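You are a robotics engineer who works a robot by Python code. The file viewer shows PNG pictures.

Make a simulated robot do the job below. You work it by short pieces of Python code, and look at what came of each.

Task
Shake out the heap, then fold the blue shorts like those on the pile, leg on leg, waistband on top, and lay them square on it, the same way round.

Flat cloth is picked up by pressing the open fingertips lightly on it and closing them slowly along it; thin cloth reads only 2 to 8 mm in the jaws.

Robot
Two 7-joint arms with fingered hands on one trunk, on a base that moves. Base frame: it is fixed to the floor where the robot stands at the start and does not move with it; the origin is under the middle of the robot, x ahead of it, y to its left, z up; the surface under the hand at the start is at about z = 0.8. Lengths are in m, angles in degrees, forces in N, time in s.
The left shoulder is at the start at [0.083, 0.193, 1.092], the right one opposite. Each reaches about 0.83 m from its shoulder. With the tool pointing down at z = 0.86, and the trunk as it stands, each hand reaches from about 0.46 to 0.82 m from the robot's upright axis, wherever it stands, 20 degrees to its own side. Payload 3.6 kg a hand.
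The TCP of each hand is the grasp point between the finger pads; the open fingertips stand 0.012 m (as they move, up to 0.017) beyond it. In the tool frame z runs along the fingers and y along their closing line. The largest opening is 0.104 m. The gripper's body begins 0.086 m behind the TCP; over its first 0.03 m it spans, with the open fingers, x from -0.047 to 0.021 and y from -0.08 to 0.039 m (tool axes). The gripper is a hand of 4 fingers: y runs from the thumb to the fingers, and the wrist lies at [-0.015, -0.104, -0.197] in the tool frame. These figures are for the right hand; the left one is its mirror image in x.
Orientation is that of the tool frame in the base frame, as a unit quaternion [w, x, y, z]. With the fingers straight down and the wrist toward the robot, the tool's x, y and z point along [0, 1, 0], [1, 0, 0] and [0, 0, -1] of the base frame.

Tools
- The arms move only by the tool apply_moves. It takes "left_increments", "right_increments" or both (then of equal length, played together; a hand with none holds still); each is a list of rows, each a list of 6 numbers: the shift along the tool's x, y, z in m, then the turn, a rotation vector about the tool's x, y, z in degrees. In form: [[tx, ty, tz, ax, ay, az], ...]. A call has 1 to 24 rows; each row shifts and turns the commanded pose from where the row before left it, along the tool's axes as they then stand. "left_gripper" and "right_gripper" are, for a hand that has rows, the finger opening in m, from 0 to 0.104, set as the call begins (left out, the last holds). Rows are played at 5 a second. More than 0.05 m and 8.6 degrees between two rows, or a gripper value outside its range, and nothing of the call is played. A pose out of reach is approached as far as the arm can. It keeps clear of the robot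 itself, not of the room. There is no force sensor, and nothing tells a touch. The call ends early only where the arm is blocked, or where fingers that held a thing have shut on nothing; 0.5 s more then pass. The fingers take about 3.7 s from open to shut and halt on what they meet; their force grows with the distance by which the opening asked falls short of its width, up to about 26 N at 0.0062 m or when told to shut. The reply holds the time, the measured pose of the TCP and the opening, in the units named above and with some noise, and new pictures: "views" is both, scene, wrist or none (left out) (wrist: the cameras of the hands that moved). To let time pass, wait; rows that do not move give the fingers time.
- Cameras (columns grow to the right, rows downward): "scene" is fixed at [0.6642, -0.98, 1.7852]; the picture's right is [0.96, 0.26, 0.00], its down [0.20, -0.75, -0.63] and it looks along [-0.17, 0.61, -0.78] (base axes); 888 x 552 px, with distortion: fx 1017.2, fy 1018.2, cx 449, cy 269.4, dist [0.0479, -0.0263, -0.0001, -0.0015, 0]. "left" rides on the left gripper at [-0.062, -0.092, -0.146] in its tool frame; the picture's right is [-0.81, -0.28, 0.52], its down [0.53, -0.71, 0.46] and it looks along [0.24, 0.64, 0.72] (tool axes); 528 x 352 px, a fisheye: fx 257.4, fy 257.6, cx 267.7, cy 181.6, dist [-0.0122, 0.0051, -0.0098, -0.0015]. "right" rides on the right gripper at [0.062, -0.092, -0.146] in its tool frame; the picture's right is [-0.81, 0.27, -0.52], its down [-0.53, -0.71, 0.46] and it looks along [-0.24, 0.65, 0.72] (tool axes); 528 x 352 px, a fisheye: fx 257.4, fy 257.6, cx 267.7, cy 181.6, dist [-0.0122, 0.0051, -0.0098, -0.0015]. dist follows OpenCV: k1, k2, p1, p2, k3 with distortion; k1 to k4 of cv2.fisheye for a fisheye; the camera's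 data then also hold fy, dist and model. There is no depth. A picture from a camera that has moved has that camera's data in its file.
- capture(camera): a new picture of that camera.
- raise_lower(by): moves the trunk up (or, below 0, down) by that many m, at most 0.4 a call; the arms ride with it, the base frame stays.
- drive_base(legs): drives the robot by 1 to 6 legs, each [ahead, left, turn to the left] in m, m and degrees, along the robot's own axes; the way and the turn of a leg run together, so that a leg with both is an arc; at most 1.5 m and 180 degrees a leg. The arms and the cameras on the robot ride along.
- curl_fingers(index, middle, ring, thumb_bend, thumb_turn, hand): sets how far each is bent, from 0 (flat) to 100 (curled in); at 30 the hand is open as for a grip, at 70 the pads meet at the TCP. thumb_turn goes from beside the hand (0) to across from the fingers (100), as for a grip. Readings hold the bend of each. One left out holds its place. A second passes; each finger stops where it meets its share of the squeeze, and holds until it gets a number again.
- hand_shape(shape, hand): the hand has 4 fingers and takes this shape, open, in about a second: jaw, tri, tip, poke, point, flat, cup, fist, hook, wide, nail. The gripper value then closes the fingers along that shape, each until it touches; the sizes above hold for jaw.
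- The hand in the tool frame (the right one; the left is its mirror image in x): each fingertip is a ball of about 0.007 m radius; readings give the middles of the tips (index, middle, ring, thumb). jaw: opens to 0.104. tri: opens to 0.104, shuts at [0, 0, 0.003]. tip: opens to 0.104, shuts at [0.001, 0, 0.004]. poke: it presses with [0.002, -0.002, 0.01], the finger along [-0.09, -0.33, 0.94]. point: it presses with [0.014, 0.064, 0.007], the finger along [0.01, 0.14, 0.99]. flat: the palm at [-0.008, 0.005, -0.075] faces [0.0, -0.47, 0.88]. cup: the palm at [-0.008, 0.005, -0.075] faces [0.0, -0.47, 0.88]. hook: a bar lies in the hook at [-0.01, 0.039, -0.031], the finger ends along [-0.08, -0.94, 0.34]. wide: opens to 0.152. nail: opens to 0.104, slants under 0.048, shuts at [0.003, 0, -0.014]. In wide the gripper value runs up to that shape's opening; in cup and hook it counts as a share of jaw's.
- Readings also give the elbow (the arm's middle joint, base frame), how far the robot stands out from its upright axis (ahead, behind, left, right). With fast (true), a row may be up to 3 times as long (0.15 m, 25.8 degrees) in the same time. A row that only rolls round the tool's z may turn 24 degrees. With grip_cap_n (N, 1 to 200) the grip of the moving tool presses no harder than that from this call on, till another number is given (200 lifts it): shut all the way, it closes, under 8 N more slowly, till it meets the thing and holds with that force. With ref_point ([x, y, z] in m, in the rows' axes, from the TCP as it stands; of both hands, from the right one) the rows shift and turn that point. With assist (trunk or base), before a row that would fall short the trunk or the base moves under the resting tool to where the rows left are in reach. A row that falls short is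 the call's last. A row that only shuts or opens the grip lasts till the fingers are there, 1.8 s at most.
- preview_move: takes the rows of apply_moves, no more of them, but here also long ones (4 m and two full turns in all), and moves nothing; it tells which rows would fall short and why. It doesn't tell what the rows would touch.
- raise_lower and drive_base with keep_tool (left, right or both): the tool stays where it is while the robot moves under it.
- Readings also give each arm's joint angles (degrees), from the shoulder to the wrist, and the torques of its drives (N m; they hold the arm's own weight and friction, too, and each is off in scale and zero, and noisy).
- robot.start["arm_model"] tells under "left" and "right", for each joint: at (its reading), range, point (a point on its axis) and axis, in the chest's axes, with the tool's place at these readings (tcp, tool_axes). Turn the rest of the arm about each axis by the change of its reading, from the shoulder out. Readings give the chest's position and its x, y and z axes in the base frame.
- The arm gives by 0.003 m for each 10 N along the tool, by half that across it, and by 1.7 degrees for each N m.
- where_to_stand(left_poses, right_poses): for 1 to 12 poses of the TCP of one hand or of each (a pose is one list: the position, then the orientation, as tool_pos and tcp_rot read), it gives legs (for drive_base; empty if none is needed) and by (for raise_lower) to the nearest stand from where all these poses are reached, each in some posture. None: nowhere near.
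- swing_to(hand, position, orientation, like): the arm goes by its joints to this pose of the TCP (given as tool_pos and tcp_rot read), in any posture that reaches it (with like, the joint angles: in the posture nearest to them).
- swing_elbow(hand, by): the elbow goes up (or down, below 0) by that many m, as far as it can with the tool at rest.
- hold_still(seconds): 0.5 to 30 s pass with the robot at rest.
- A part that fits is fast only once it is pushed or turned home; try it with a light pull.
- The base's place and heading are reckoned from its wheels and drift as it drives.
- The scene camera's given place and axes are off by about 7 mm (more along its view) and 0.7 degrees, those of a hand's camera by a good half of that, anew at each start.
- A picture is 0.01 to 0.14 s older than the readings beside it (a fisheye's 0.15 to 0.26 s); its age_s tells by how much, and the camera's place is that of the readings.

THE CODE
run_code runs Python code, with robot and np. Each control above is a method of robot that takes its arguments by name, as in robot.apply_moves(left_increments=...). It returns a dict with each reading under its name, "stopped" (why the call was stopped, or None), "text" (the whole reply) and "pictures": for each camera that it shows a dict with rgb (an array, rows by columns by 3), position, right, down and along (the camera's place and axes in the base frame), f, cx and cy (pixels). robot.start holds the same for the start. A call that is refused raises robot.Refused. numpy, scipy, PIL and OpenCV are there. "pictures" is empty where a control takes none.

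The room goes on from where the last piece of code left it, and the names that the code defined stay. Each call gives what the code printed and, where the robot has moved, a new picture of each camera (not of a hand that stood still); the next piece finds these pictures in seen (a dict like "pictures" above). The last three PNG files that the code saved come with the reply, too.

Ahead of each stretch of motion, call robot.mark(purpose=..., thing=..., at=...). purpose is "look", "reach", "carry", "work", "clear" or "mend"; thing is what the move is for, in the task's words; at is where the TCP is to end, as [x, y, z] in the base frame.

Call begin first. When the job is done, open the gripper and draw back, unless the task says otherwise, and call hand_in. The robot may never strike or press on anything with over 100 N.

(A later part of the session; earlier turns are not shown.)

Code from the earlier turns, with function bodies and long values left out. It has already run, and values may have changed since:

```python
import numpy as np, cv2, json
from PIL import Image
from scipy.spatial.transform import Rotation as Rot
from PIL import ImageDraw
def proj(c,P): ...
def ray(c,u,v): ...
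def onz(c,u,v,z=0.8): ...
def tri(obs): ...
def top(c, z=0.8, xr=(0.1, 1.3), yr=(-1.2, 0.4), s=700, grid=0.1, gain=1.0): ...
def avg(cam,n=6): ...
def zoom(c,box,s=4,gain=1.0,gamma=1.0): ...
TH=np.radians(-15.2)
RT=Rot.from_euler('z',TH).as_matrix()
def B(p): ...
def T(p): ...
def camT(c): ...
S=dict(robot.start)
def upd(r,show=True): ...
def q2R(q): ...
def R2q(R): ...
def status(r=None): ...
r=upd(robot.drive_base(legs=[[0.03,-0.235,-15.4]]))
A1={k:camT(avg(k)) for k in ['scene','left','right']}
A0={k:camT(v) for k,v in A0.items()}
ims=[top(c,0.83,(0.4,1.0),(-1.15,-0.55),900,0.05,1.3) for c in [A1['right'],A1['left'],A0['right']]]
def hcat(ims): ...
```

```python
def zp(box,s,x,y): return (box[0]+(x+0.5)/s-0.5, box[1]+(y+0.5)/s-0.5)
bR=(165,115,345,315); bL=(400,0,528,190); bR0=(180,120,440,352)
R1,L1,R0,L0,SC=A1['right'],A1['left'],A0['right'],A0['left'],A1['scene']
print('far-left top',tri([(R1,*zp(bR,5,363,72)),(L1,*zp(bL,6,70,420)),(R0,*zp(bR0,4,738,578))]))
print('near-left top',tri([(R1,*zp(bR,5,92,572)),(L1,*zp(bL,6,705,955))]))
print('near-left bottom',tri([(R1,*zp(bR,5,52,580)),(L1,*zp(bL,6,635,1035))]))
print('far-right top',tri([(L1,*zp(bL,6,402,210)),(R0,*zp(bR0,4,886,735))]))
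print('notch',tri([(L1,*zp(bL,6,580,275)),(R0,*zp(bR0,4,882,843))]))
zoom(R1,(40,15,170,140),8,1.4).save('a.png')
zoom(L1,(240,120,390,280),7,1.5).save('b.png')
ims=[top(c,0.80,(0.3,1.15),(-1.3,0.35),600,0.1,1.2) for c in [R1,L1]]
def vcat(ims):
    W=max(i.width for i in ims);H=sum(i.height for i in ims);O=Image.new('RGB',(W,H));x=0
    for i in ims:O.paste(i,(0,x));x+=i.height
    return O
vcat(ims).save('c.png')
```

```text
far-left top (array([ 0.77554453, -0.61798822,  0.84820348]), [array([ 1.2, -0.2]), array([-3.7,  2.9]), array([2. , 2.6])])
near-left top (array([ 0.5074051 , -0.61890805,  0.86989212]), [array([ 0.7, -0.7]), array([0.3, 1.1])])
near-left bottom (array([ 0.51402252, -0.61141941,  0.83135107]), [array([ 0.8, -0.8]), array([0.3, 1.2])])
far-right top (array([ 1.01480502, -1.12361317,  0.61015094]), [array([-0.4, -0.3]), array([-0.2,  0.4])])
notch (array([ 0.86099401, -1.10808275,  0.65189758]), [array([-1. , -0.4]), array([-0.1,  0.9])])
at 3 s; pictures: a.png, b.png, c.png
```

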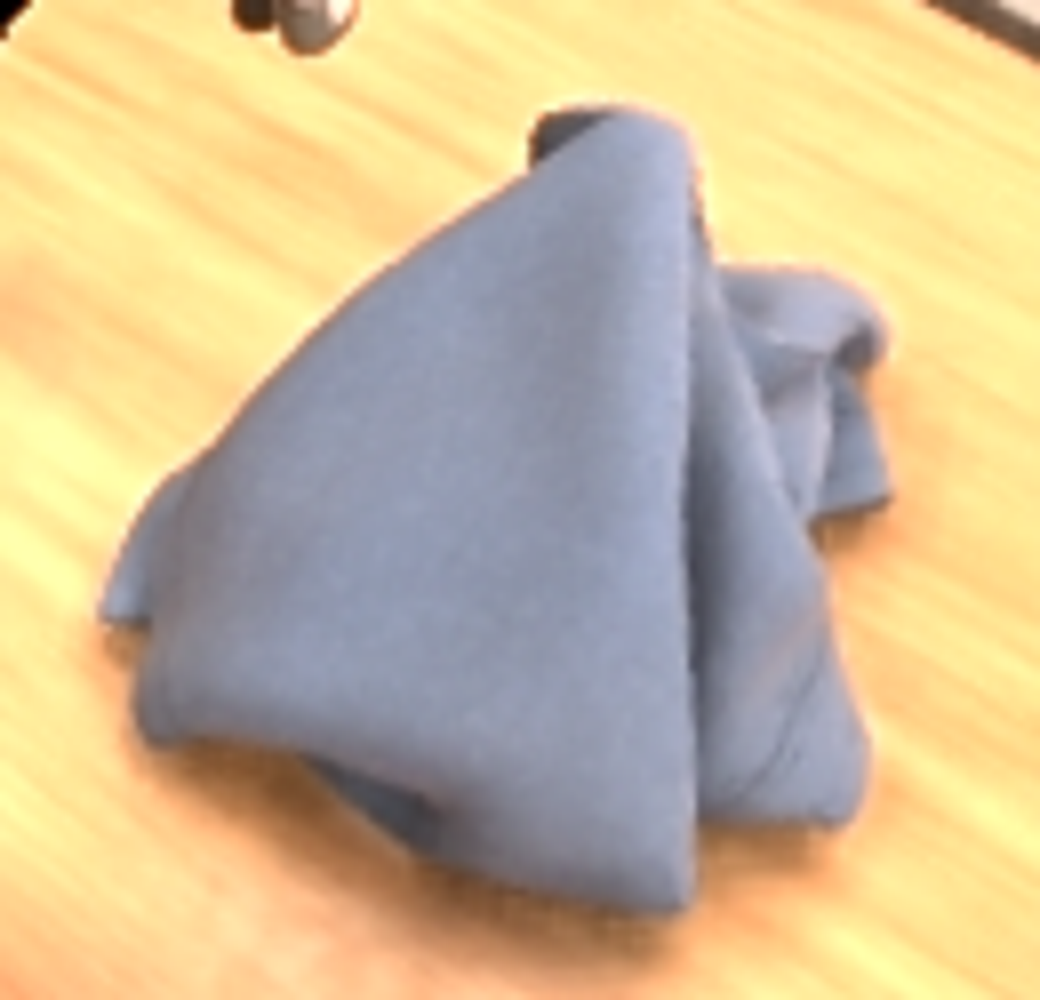

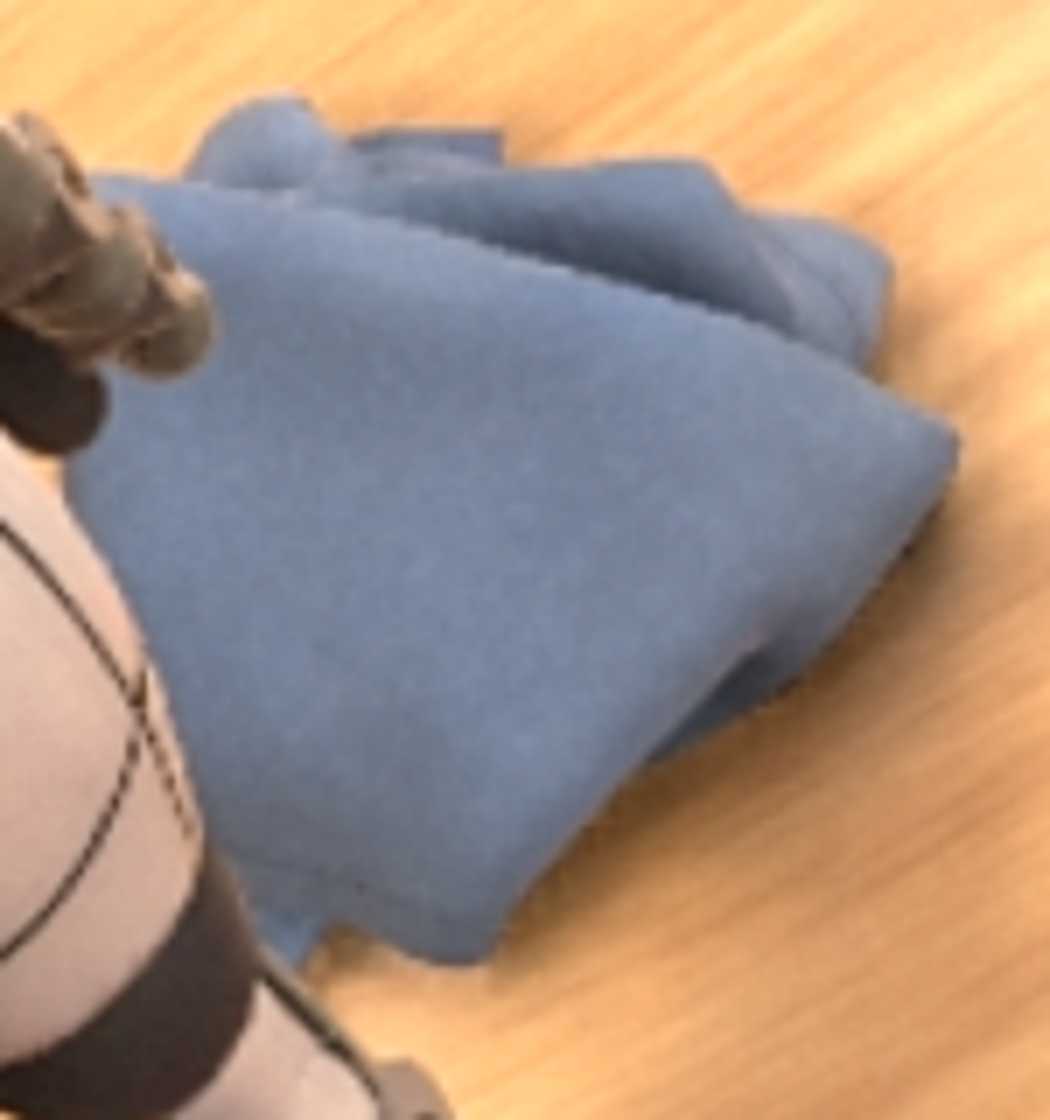

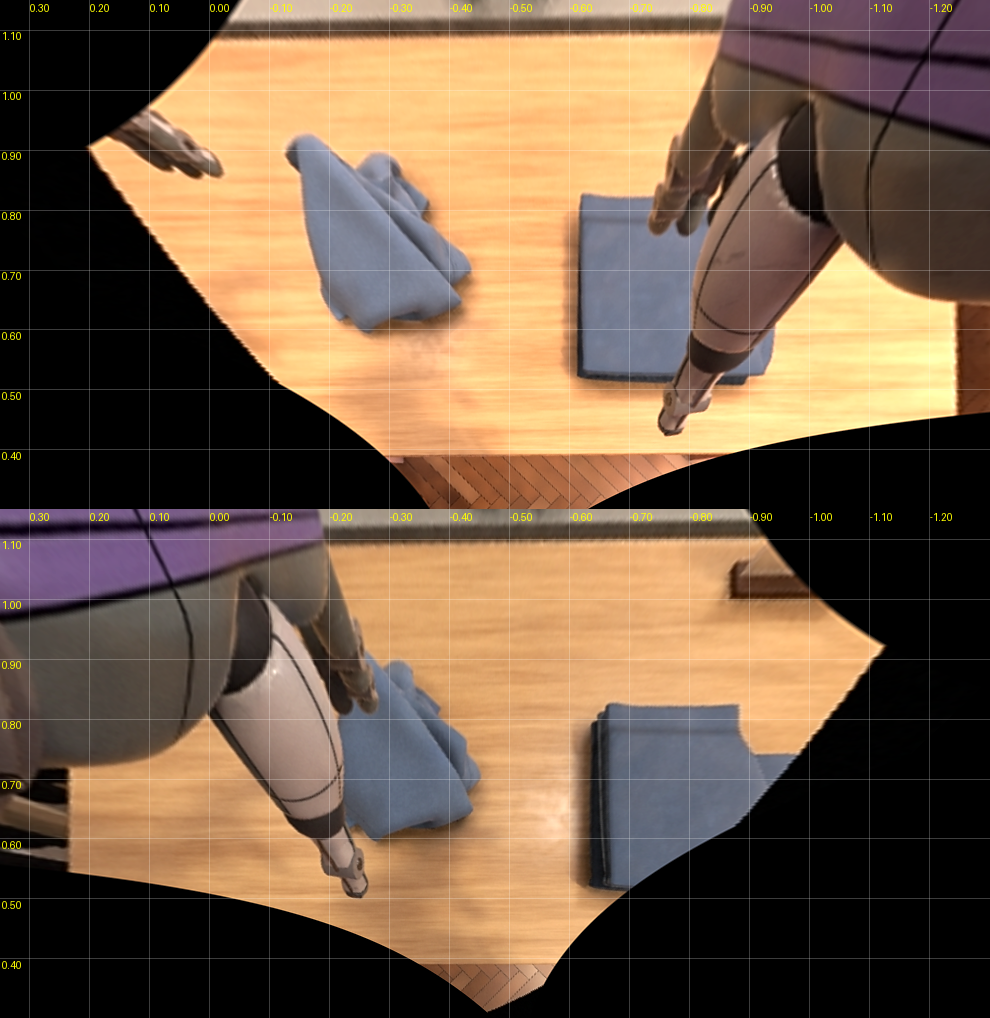

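```python
def avgf(cam,n=12):
    cs=[robot.capture(camera=cam)['pictures'][cam] for i in range(n)]
    c=dict(cs[-1]); c['f32']=np.mean([x['rgb'].astype(np.float32) for x in cs],0); c['rgb']=c['f32'].round().astype(np.uint8)
    return camT(c)
def enh(c,box,s=8,lo=None,hi=None,sharp=1.0):
    im=c.get('f32',c['rgb'].astype(np.float32))[box[1]:box[3],box[0]:box[2]]
    g=im.mean(2); m=im[...,2]>im[...,0]
    if lo is None: lo,hi=np.percentile(g[m],[2,99.5])
    g=g+sharp*(g-cv2.GaussianBlur(g,(0,0),1.5))
    g=cv2.resize(g,None,fx=s,fy=s,interpolation=cv2.INTER_CUBIC)
    return Image.fromarray((np.clip((g-lo)/(hi-lo),0,1)*235).astype(np.uint8)).convert('RGB')
R1=avgf('right');L1=avgf('left');SC=avgf('scene')
hcat([enh(R1,(100,35,165,135),9),enh(L0,(420,25,500,125),9)]).save('a.png')
enh(L1,(250,125,385,215),9).save('b.png')
enh(SC,(400,385,700,552),5).save('c.png')
```

```text
at 3 s; pictures: a.png, b.png, c.png
```

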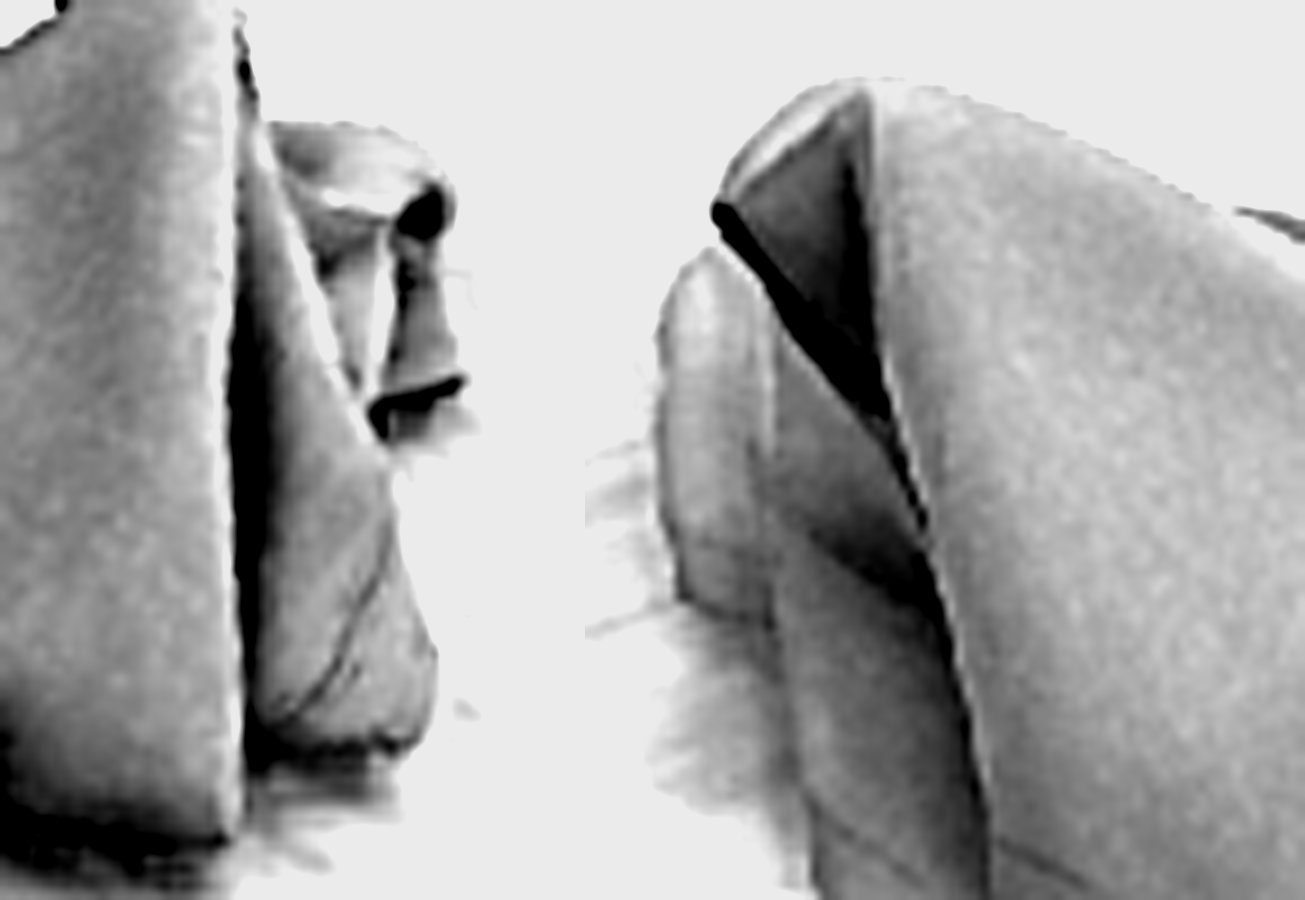

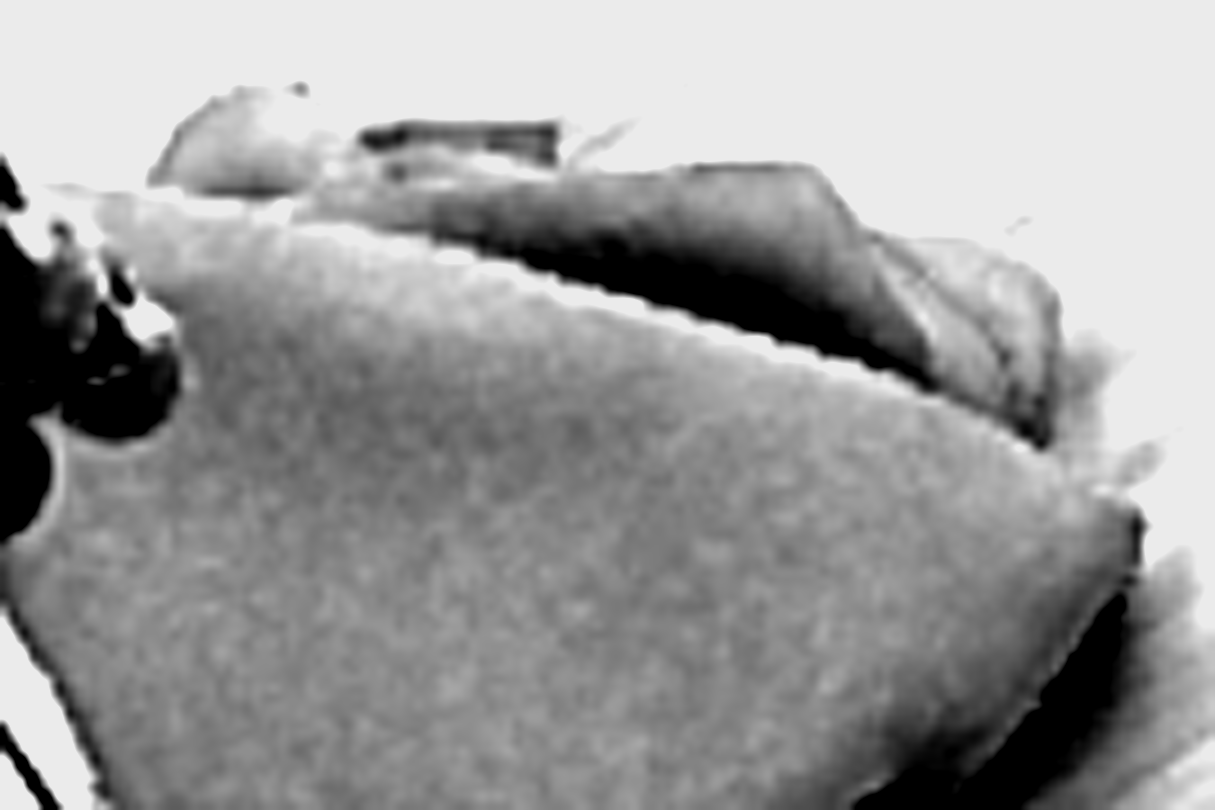

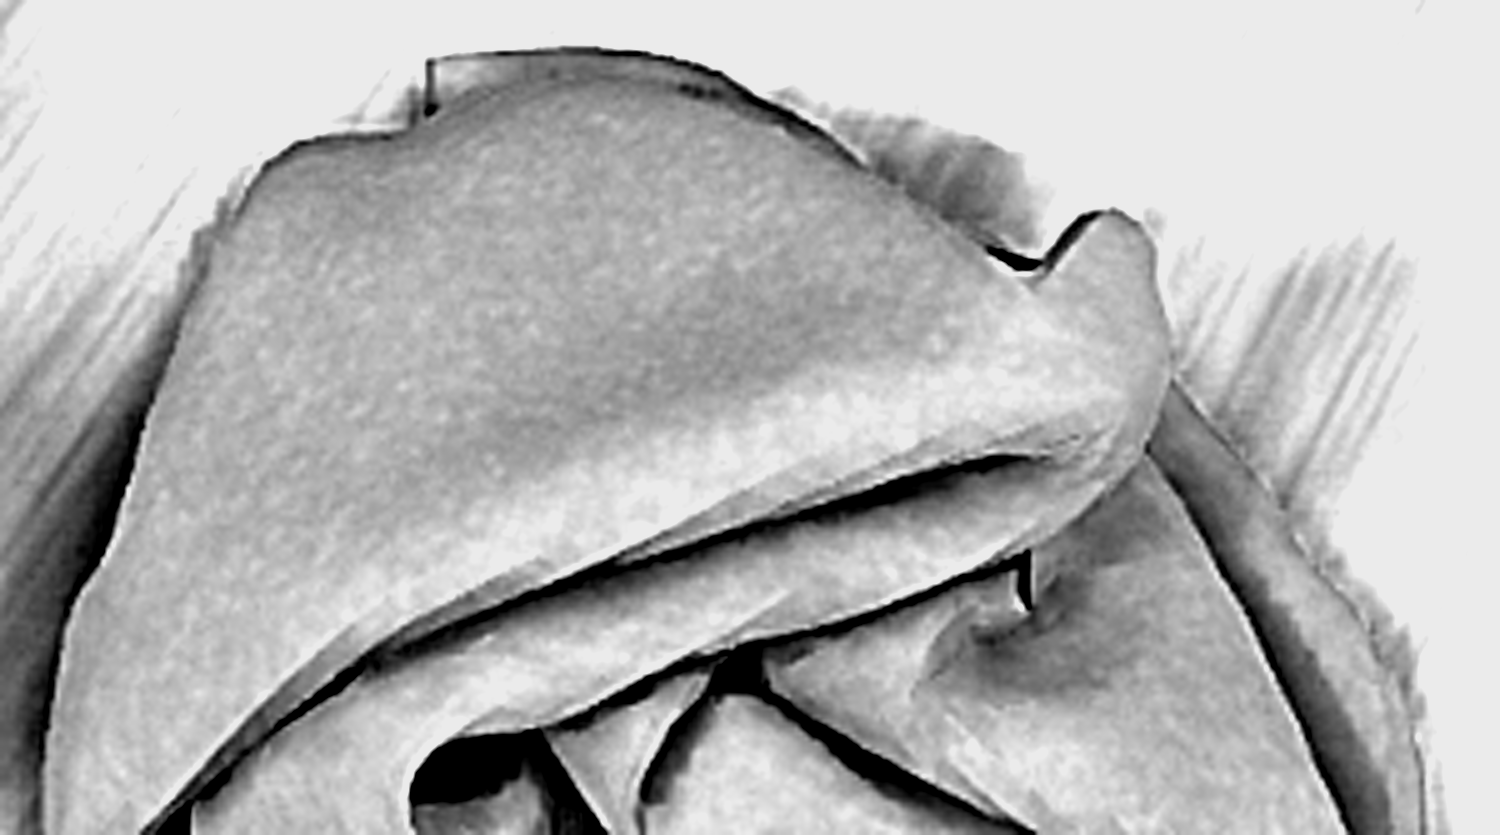

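```python
from scipy.spatial.transform import Slerp
from scipy.interpolate import PchipInterpolator
RD=np.array([[0,1,0],[1,0,0],[0,0,-1.]]).T
def ori(yaw=0,pitch=0,roll=0):
    # table frame. yaw about z (left +), pitch: fingers swing forward (+), roll: about forward axis
    return Rot.from_euler('z',yaw,degrees=True).as_matrix()@Rot.from_euler('x',roll,degrees=True).as_matrix()@Rot.from_euler('y',-pitch,degrees=True).as_matrix()@RD
def meas(h): return T(S[h+'_tool_pos']), RT.T@q2R(S[h+'_tcp_rot'])
CMD={h:meas(h) for h in['left','right']}
def sync(h=None):
    for k in ([h] if h else ['left','right']): CMD[k]=meas(k)
def curve(start,wps,smooth=True):
    P=np.array([start[0]]+[np.asarray(w[0],float) for w in wps]); Rs=[start[1]]
    for w in wps: Rs.append(w[1] if w[1] is not None else Rs[-1])
    Rr=Rot.from_matrix(np.array(Rs))
    d=[max(np.linalg.norm(P[i+1]-P[i])/0.05,np.degrees((Rr[i].inv()*Rr[i+1]).magnitude())/8.6,1e-4) for i in range(len(wps))]
    s=np.r_[0,np.cumsum(d)]
    f=PchipInterpolator(s,P) if smooth else (lambda t: np.array([np.interp(t,s,P[:,k]) for k in range(3)]))
    sl=Slerp(s,Rr)
    return s[-1],lambda a:(np.array(f(a*s[-1])),sl(min(a*s[-1],s[-1])).as_matrix())
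def torows(start,poses):
    rows=[];p,R=start
    for p2,R2 in poses:
        rows.append([float(x) for x in np.r_[R.T@(p2-p),Rot.from_matrix(R.T@R2).as_rotvec(degrees=True)]]);p,R=p2,R2
    return rows
def plan(left=None,right=None,speed=0.8,n=None,smooth=True,ease=True,lim=1.0):
    cs={h:curve(CMD[h],w,smooth) for h,w in(('left',left),('right',right)) if w is not None}
    L=max(c[0] for c in cs.values())
    N=n or max(1,int(np.ceil(L/speed))+(1 if ease and L>1 else 0))
    while True:
        w=np.ones(N)
        if ease and N>=4: w[0]=w[-1]=0.5
        a=np.cumsum(w)/w.sum()
        poses={h:[c[1](x) for x in a] for h,c in cs.items()}
        rows={h:np.array(torows(CMD[h],poses[h])) for h in cs}
        if all(np.linalg.norm(r[:,:3],axis=1).max()<0.0495*lim and np.linalg.norm(r[:,3:],axis=1).max()<8.5*lim for r in rows.values()): return poses
        N+=1
def pv(poses):
    N=len(next(iter(poses.values())))
    idx=list(range(N)) if N<=24 else sorted(set(np.linspace(0,N-1,24).round().astype(int)))
    r=robot.preview_move(**{h+'_increments':torows(CMD[h],[p[i] for i in idx]) for h,p in poses.items()})
    print('preview',N,'rows:',r['text'])
    return r
def play(poses,lg=None,rg=None,show=True,**kw):
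    N=len(next(iter(poses.values())))
    nch=int(np.ceil(N/24)); sz=int(np.ceil(N/nch))
    for i in range(0,N,sz):
        a={h+'_increments':torows(CMD[h],p[i:i+sz]) for h,p in poses.items()}
        if i==0:
            if lg is not None and 'left' in poses: a['left_gripper']=lg
            if rg is not None and 'right' in poses: a['right_gripper']=rg
        r=upd(robot.apply_moves(**a,**kw),False)
        for h,p in poses.items(): CMD[h]=p[i:i+sz][-1]
        if r['stopped']:
            print('STOPPED',r['stopped']);break
    if show:
        status()
        for h in poses:
            m=meas(h);print('  err',h,np.round((m[0]-CMD[h][0])*1000,1),'mm',round(np.degrees(Rot.from_matrix(m[1].T@CMD[h][1]).magnitude()),1),'deg')
    return r
def mark(purpose,thing,atT): robot.mark(purpose=purpose,thing=thing,at=[round(float(x),3) for x in B(atT)])
S1=dict(S)
ps=plan(left=[((0.66,-0.08,1.02),ori(0))],right=[((0.66,-0.44,0.97),ori(0))])
r=pv(ps)
```

```text
preview 10 rows: every row is in reach
left fingertips at the last pose, as now bent (base frame): [[0.67, -0.272, 1.017], [0.675, -0.255, 1.016], [0.681, -0.239, 1.021], [0.559, -0.235, 1.018]]
right fingertips at the last pose, as now bent (base frame): [[0.579, -0.608, 0.966], [0.576, -0.625, 0.965], [0.571, -0.641, 0.969], [0.465, -0.583, 0.967]]
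at 3 s; pictures: scene
```

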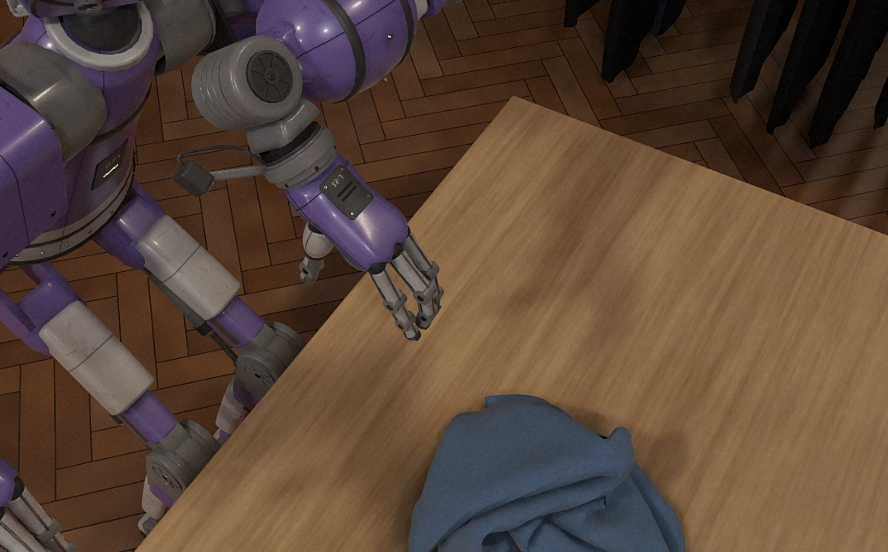

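```python
ps=plan(left=[((0.67,-0.08,1.0),ori(0))],right=[((0.69,-0.45,0.96),ori(0))])
mark('reach','the heap (blue shorts)',(0.69,-0.45,0.96))
r=play(ps)
S2=dict(S)
R2=avgf('right');L2=avgf('left');SC2=avgf('scene',6)
zoom(R2,(60,20,330,300),4,1.3).save('a.png')
zoom(L2,(300,40,528,290),4,1.5).save('b.png')
```

```text
t 5.1 stopped None base [-0.004, -0.2318, -15.8] chest [0.0602, -0.2523, 1.1037] trunk [-0.323, 0.213]
  left T pos [ 0.67 -0.08  1.  ] y [ 1. -0. -0.] z [-0. -0. -1.] w 0.1037 q [134.5, 43.5, -86.5, 98.3, 69.4, -78.9, 56.7]
  right T pos [ 0.691 -0.45   0.959] y [ 1. -0. -0.] z [-0. -0. -1.] w 0.1037 q [-22.3, 137.2, 50.6, 93.4, 85.2, -49.0, 52.4]
  err left [ 0.4 -0.2  0.3] mm 0.3 deg
  err right [ 0.7 -0.1 -0.7] mm 0.2 deg
at 5 s; pictures: scene, right, left, a.png, b.png
```

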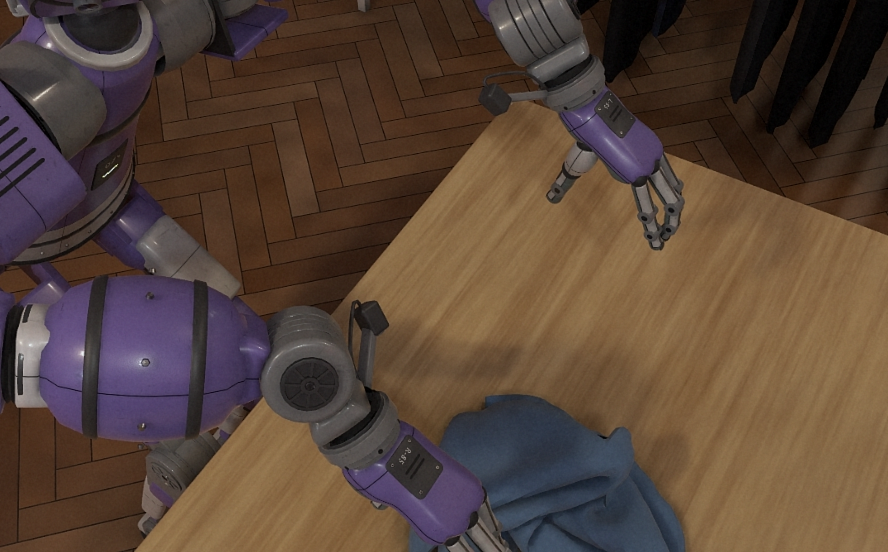

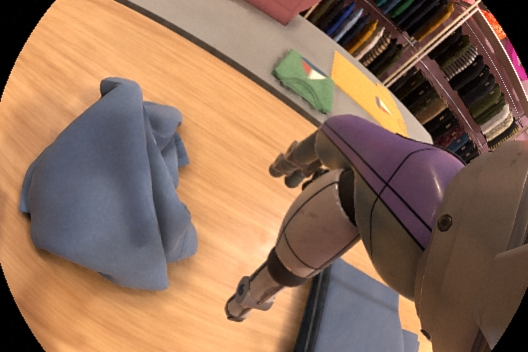

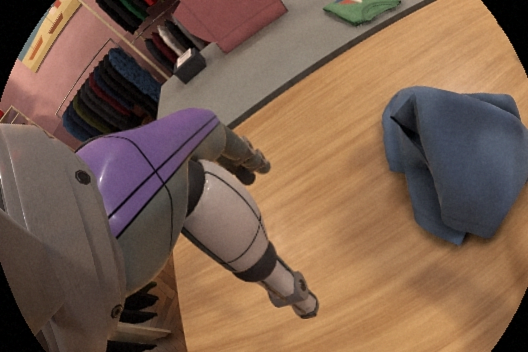

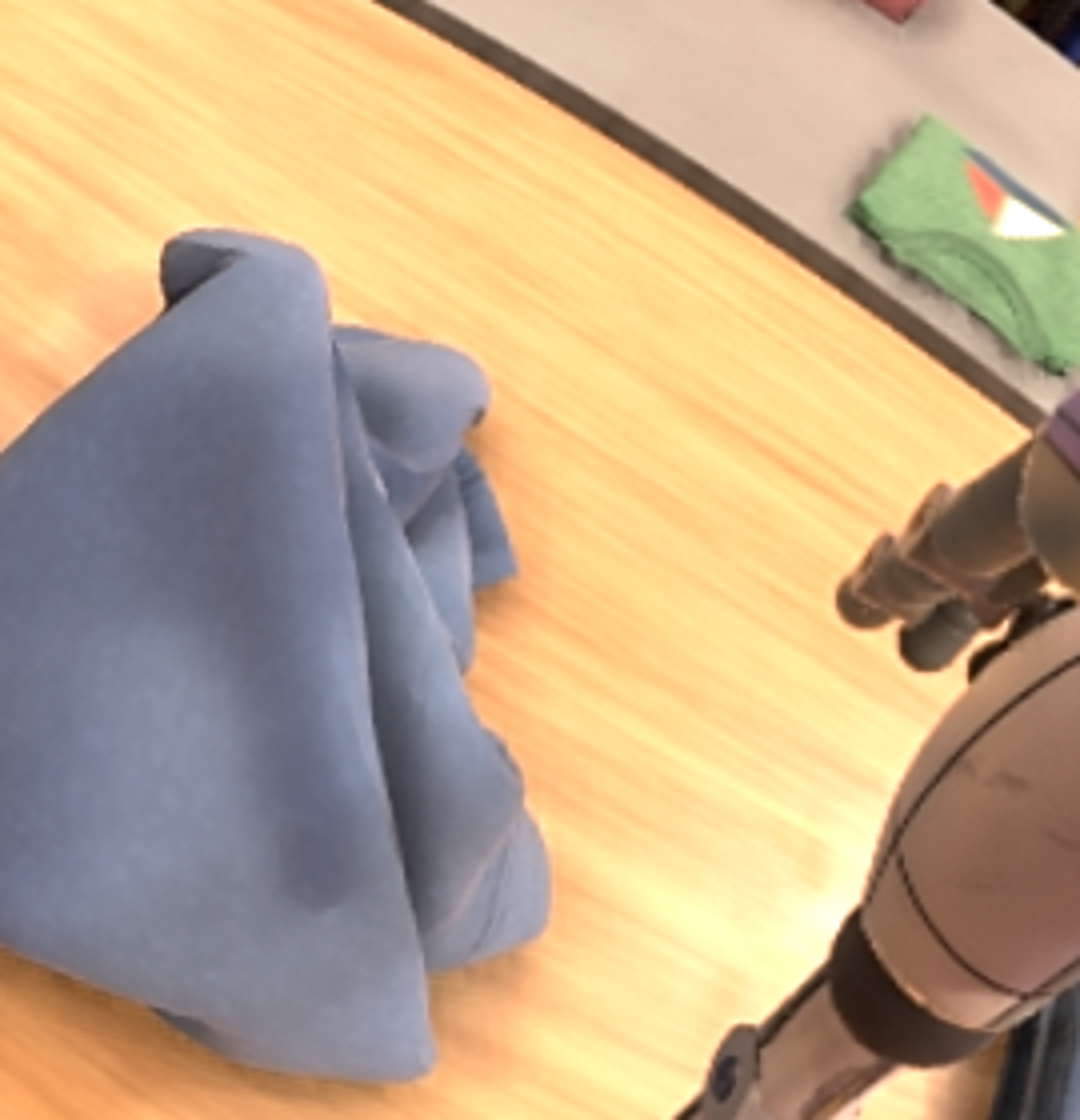

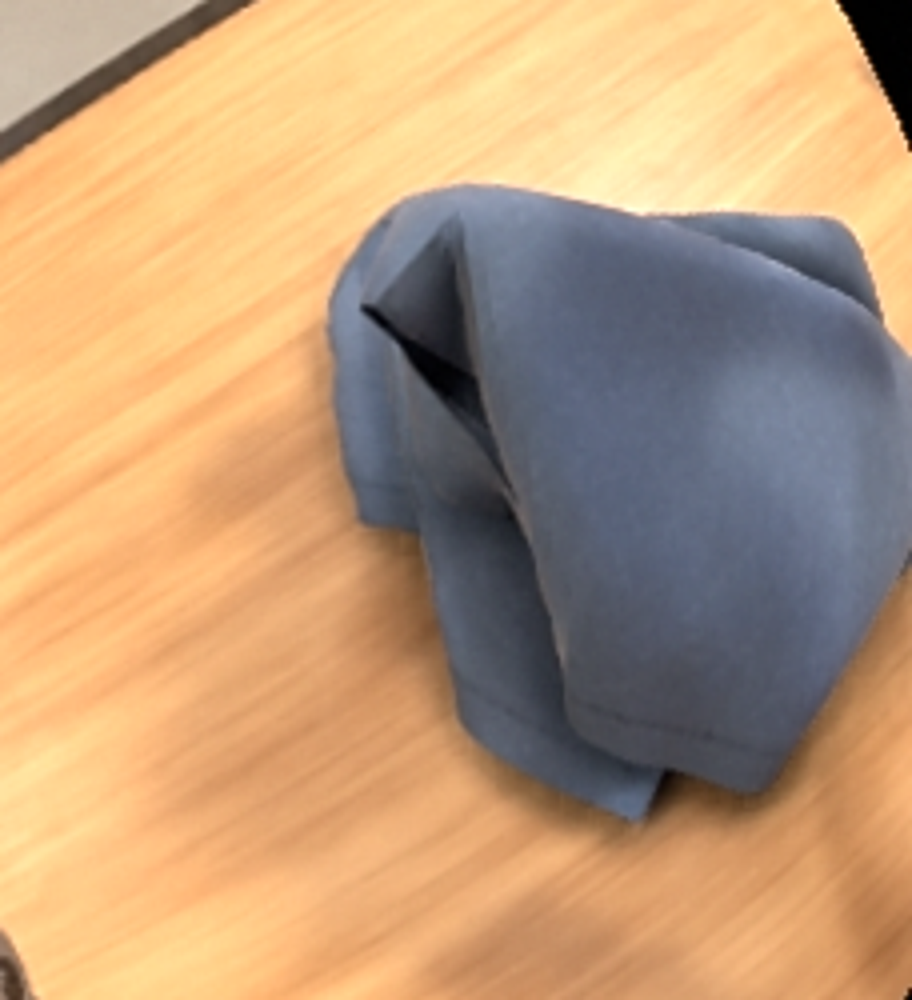

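```python
hcat([enh(R2,(150,185,210,275),10),enh(R2,(140,95,200,195),9)]).save('a.png')
enh(L2,(375,80,510,255),6).save('b.png')
# overlay fingertips for calibration check
def tipsT(St,h):
    R=RT.T@q2R(St[h+'_tcp_rot']);p=T(St[h+'_tool_pos']);return p+np.array(St[h+'_fingertips'])@R.T
def overlay(c,box,s,pts,gain=1.5,rad=0.007):
    I=zoom(c,box,s,gain);D=ImageDraw.Draw(I)
    for P in pts:
        q=proj(c,P);x=(q[0]-box[0]+0.5)*s;y=(q[1]-box[1]+0.5)*s;r=rad/np.linalg.norm(P-c['position'])*c['f']*s
        D.ellipse([x-r,y-r,x+r,y+r],outline=(255,0,0))
    return I
hcat([overlay(SC2,(530,160,700,270),4,tipsT(S2,'left'),2),overlay(R2,(210,130,330,330),3,tipsT(S2,'right')),overlay(L2,(210,130,330,330),3,tipsT(S2,'left'))]).save('c.png')
```

```text
at 5 s; pictures: a.png, b.png, c.png
```

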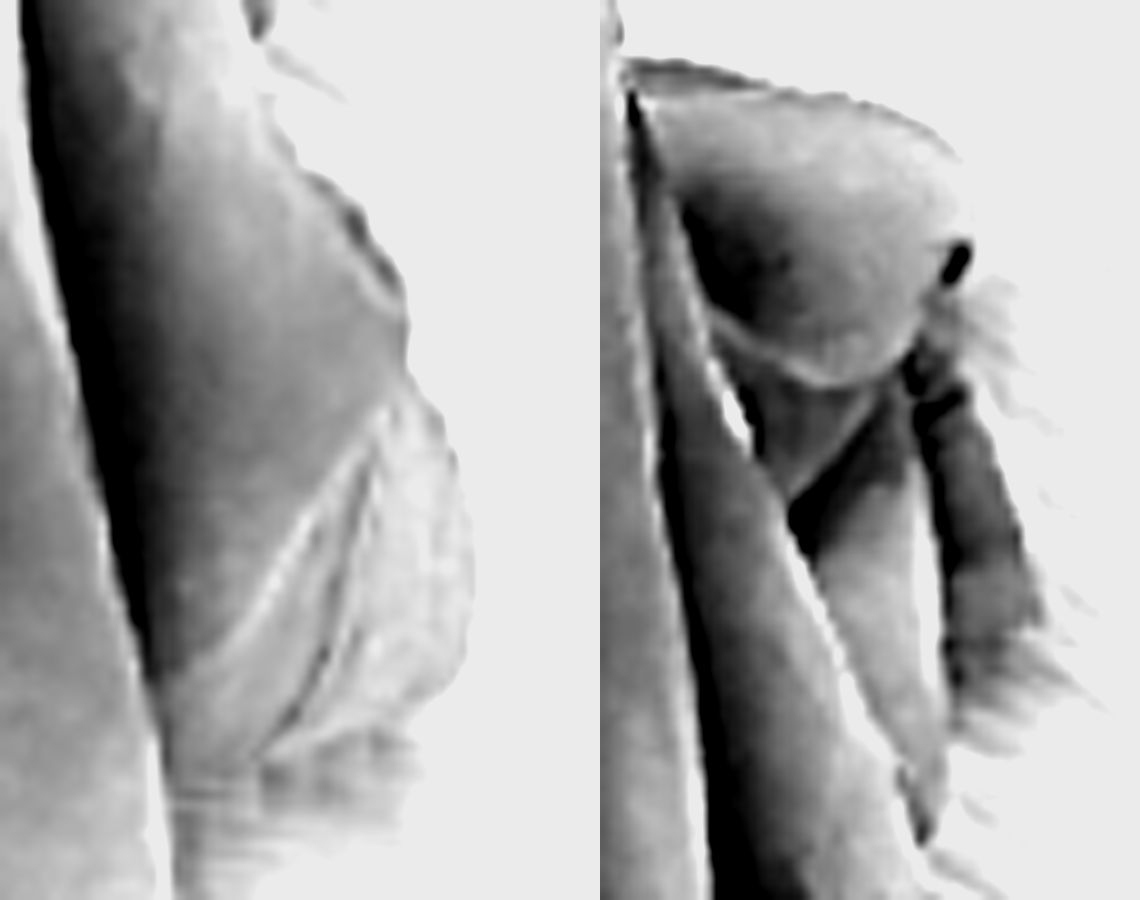

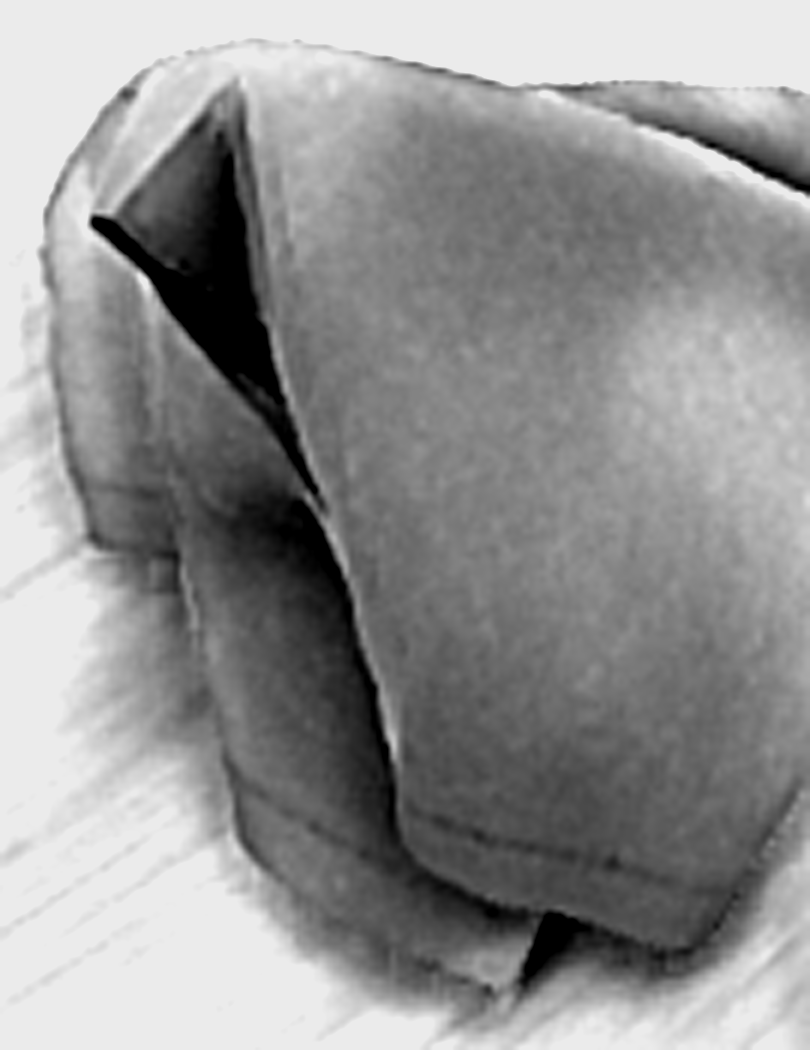

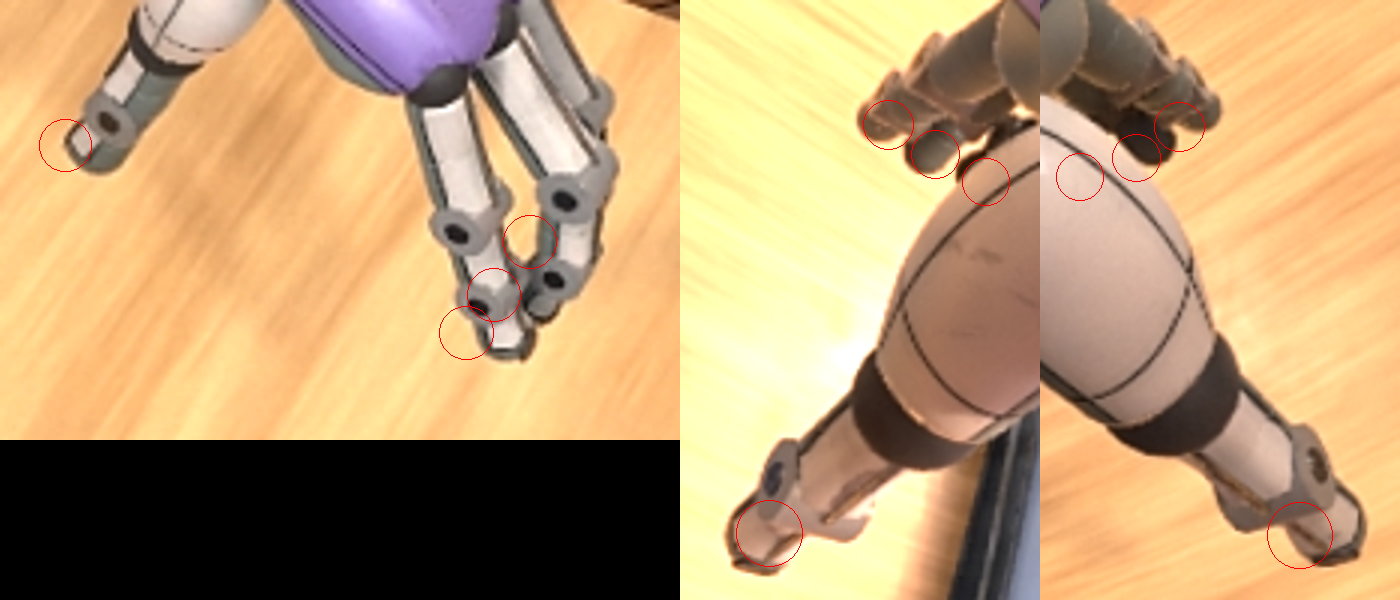

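```python
from scipy.optimize import least_squares
from scipy.ndimage import map_coordinates
VIEWS={'SC':(A0['scene'],'scene',None),'SC1':(SC,'scene',None),'L0':(L0,'left',0),'R0':(R0,'right',0),'L1':(L1,'left',1),'R1':(R1,'right',1),'L2':(L2,'left',1),'R2':(R2,'right',1)}
def edgepts(c,p0,p1,nrm,n=40,rng=0.03,z=0.8):
    im=c['rgb'].astype(np.float32); g=cv2.GaussianBlur(im[...,1],(0,0),0.6)
    out=[]
    for a in np.linspace(0,1,n):
        P=np.r_[np.array(p0)*(1-a)+np.array(p1)*a,z]
        t=np.linspace(-rng,rng,121)
        q=proj(c,P+t[:,None]*np.r_[nrm,0])
        H,W=g.shape
        if q.min()<3 or q[:,0].max()>W-4 or q[:,1].max()>H-4: continue
        if c['model']=='fisheye' and np.hypot(*(q-[c['cx'],c['cy']]).T).max()>255: continue
        v=map_coordinates(g,[q[:,1],q[:,0]],order=1)
        col=im[int(q[5,1]),int(q[5,0])]
        if not(col[0]>col[1]*1.15 and col[1]>col[2]*1.25 and col[1]>80): continue
        d=-np.gradient(cv2.GaussianBlur(v[None],(0,0),2)[0]); i=d[8:-8].argmax()+8
        if v[max(i-15,0)]-v[min(i+15,120)]<25: continue
        out.append(q[i])
    return np.array(out).reshape(-1,2)
EDG={'near':((0.40,0.22),(0.40,-1.2),(-1,0)),'left':((0.43,0.24),(1.05,0.24),(0,1)),'far':((1.09,0.2),(1.09,-0.85),(1,0))}
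EOBS=[];ims=[]
for k,(c,cam,st) in VIEWS.items():
    I=Image.fromarray(c['rgb']);D=ImageDraw.Draw(I)
    for e,(a,b,nn) in EDG.items():
        q=edgepts(c,a,b,nn)
        if len(q)>2: EOBS.append((k,e,q))
        for x,y in q: D.ellipse([x-1,y-1,x+1,y+1],fill=(0,255,0))
    if cam!='scene': ims.append(I)
vcat([hcat(ims[:3]),hcat(ims[3:])]).save('a.png')
print([(k,e,len(q)) for k,e,q in EOBS])
```

```text
[('SC', 'near', 18), ('SC', 'left', 32), ('SC1', 'near', 16), ('SC1', 'left', 31), ('L0', 'near', 5), ('L0', 'left', 18), ('L0', 'far', 25), ('R0', 'near', 10), ('R0', 'left', 33), ('R0', 'far', 20), ('L1', 'near', 3), ('L1', 'left', 10), ('L1', 'far', 25), ('R1', 'near', 11), ('R1', 'far', 29), ('L2', 'left', 15), ('L2', 'far', 24), ('R2', 'far', 20)]
at 5 s; pictures: a.png
```

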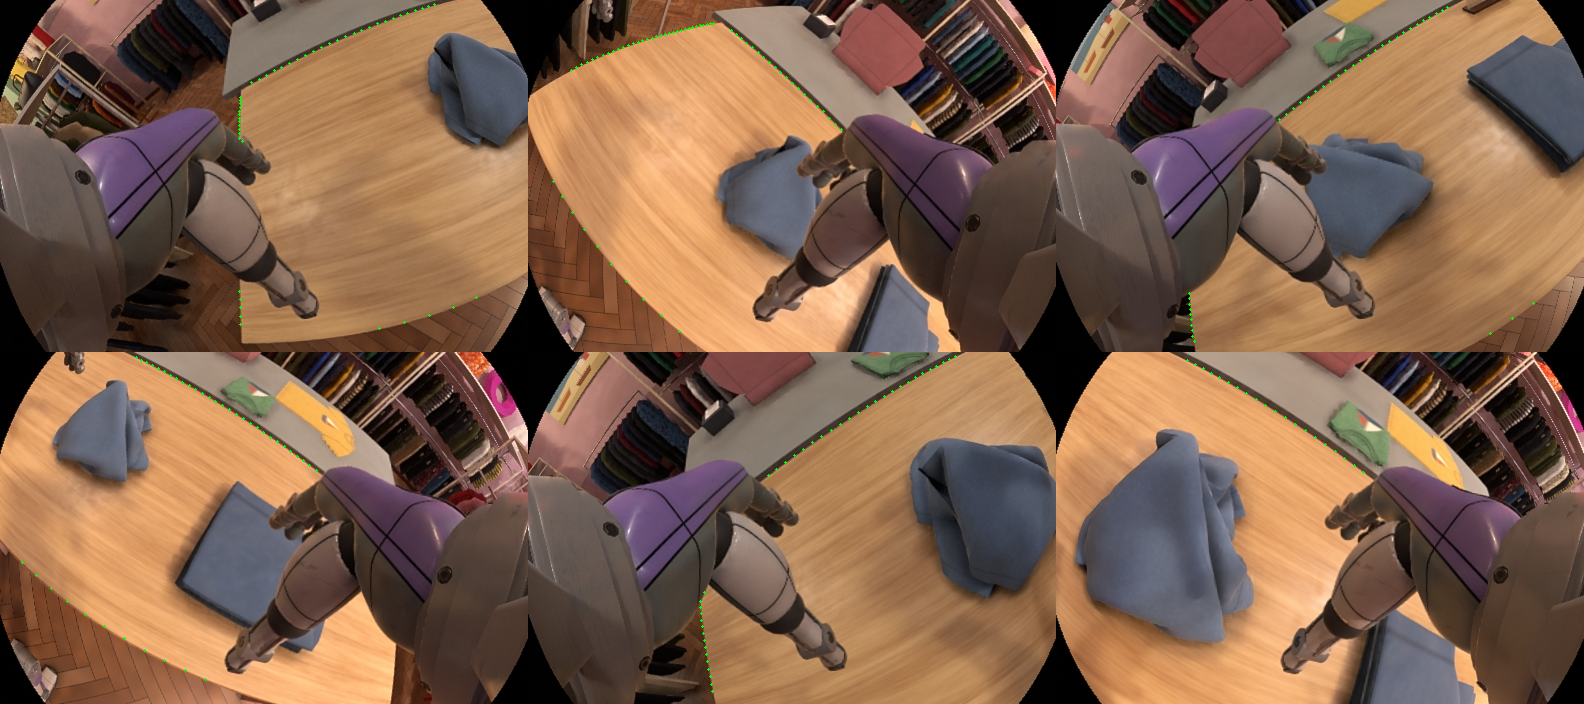

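```python
bS=(390,380);bL0=(410,20);bR1=(40,15);bL1=(240,120);bL2=(300,40);bR2=(60,20)
PTS={'C1':[('SC',zp(bS,4,382,65)),('L0',zp(bL0,7,475,875)),('R0',zp(bR0,4,38,318)),('R1',zp(bR1,8,100,620)),('L1',zp(bL1,7,298,975)),('L2',zp(bL2,4,642,822))],
'B':[('R1',zp(bR1,8,892,497)),('L1',zp(bL1,7,502,130)),('R2',zp(bR2,4,517,573))],
'D':[('L0',zp(bL0,7,168,197)),('L2',zp(bL2,4,361,305))],
'A':[('L0',zp(bL0,7,143,503)),('L2',zp(bL2,4,360,520))],
'pFL':[('R1',zp(bR,5,363,72)),('L1',zp(bL,6,70,420)),('R0',zp(bR0,4,738,578)),('R2',(339.5,258))],
'pNL':[('R1',zp(bR,5,92,572)),('L1',zp(bL,6,705,955))],
'pNLb':[('R1',zp(bR,5,52,580)),('L1',zp(bL,6,635,1035))],
'pFR':[('L1',zp(bL,6,402,210)),('R0',zp(bR0,4,886,735))]}
S0=robot.start
TIPS=[('SC1',1,tipsT(S2,'left')[3],zp((530,160),4,97,150)),('SC1',1,tipsT(S2,'left')[0],zp((530,160),4,508,337)),
('SC',0,tipsT(S0,'left')[3],(449,56.5)),('SC',0,tipsT(S0,'left')[0],(551,79)),('SC',0,tipsT(S0,'right')[3],(268.5,234)),('SC',0,tipsT(S0,'right')[2],(384,281)),
('SC1',1,tipsT(S1,'left')[3],(307,275)),('SC1',1,tipsT(S1,'left')[0],(413,333)),
('R2',1,tipsT(S2,'right')[0],zp((210,130),3,883-680,121)),('R2',1,tipsT(S2,'right')[1],zp((210,130),3,930-680,153)),('R2',1,tipsT(S2,'right')[3],zp((210,130),3,759-680,541)),
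('L2',1,tipsT(S2,'left')[0],zp((210,130),3,1196-1040,118)),('L2',1,tipsT(S2,'left')[1],zp((210,130),3,1149-1040,143)),('L2',1,tipsT(S2,'left')[3],zp((210,130),3,1331-1040,533))]
def fixcam(c,d,drift=None):
    o=dict(c);M=np.array([c['right'],c['down'],c['along']]).T
    p=c['position']+M@d[:3];M=M@Rot.from_rotvec(d[3:]).as_matrix()
    if drift is not None:
        Rz=Rot.from_euler('z',drift[2]).as_matrix();p=Rz@p+[drift[0],drift[1],0];M=Rz@M
    o['position']=p;o['right'],o['down'],o['along']=M.T;return o
def unpack(x):
    return {'scene':x[:6],'left':x[6:12],'right':x[12:18]},x[18:21],x[21],x[22:26],x[26:].reshape(-1,3)
def res(x):
    cal,dr,z,ed,pts=unpack(x);r=[]
    cams={k:fixcam(c,cal[cam],dr if st==0 else None) for k,(c,cam,st) in VIEWS.items()}
    for k,e,q in EOBS:
        c=cams[k];M=np.array([c['right'],c['down'],c['along']]).T
        d=RAYC[(k,e)]@M.T
        a=ed[3];U=np.array([np.cos(a),np.sin(a),0]);V=np.array([-np.sin(a),np.cos(a),0])
        P,dirn={'near':(U*ed[0],V),'far':(U*ed[1],V),'left':(V*ed[2],U)}[e]
        n=np.cross(P+[0,0,z]-c['position'],dirn);n/=np.linalg.norm(n)
        r+=list(d@n*c['f']/0.7/np.sqrt(len(q)/3))
    for P,(nm,ob) in zip(pts,PTS.items()):
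        for k,uv in ob: r+=list((proj(cams[k],P)-uv)/0.7)
    for k,st,P,uv in TIPS:
        if st==0: P=Rot.from_euler('z',dr[2]).as_matrix()@P+[dr[0],dr[1],0]
        r+=list((proj(cams[k],P)-uv)/2)
    r+=list(x[:3]/[0.005,0.005,0.008])+list(x[3:6]/0.009)
    for i in(6,12): r+=list(x[i:i+3]/0.003)+list(x[i+3:i+6]/0.006)
    r+=list(dr/[0.005,0.005,0.008])
    return np.array(r)
RAYC={}
for k,e,q in EOBS:
    c=VIEWS[k][0];M=np.array([c['right'],c['down'],c['along']]).T
    RAYC[(k,e)]=np.array([ray(c,*p) for p in q])@M
p0=[tri([(VIEWS[k][0],*uv) for k,uv in ob])[0] for ob in PTS.values()];p0[-1]=np.array([.78,-.81,.85])
x0=np.r_[np.zeros(21),0.8,0.4,1.09,0.24,0,np.ravel(p0)]
sol=least_squares(res,x0,loss='soft_l1',x_scale=0.005)
CAL,dr,ZT,ed,pts=unpack(sol.x)
np.set_printoptions(precision=4,suppress=True,linewidth=150)
print(CAL,dr,ZT,ed);print(dict(zip(PTS,pts)));print('rms',np.sqrt(np.mean(res(sol.x)**2)),np.abs(res(sol.x)).max())
cov=np.linalg.inv(sol.jac.T@sol.jac);print('sd z',np.sqrt(cov[21,21]))
```

```text
{'scene': array([-0.0028,  0.0055,  0.0018,  0.0063, -0.0046, -0.0004]), 'left': array([-0.0036,  0.0029,  0.0036, -0.0003, -0.0068,  0.0035]), 'right': array([ 0.0006, -0.0001,  0.0004, -0.0025,  0.0071,  0.0051])} [-0.0011  0.0005 -0.0021] 0.8001797705638763 [0.3955 1.0962 0.2482 0.0011]
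{'C1': array([ 0.6155, -0.2261,  0.8092]), 'B': array([ 0.8124, -0.3733,  0.8087]), 'D': array([ 0.7875, -0.2362,  0.8875]), 'A': array([ 0.7733, -0.2079,  0.7975]), 'pFL': array([ 0.7776, -0.621 ,  0.8473]), 'pNL': array([ 0.5146, -0.6225,  0.8521]), 'pNLb': array([ 0.5218, -0.6148,  0.8113]), 'pFR': array([ 0.7877, -0.8238,  0.8337])}
rms 0.479205860326893 5.4063440877746425
sd z 0.002500630633043309
at 5 s; pictures: none, as the robot has not moved
```

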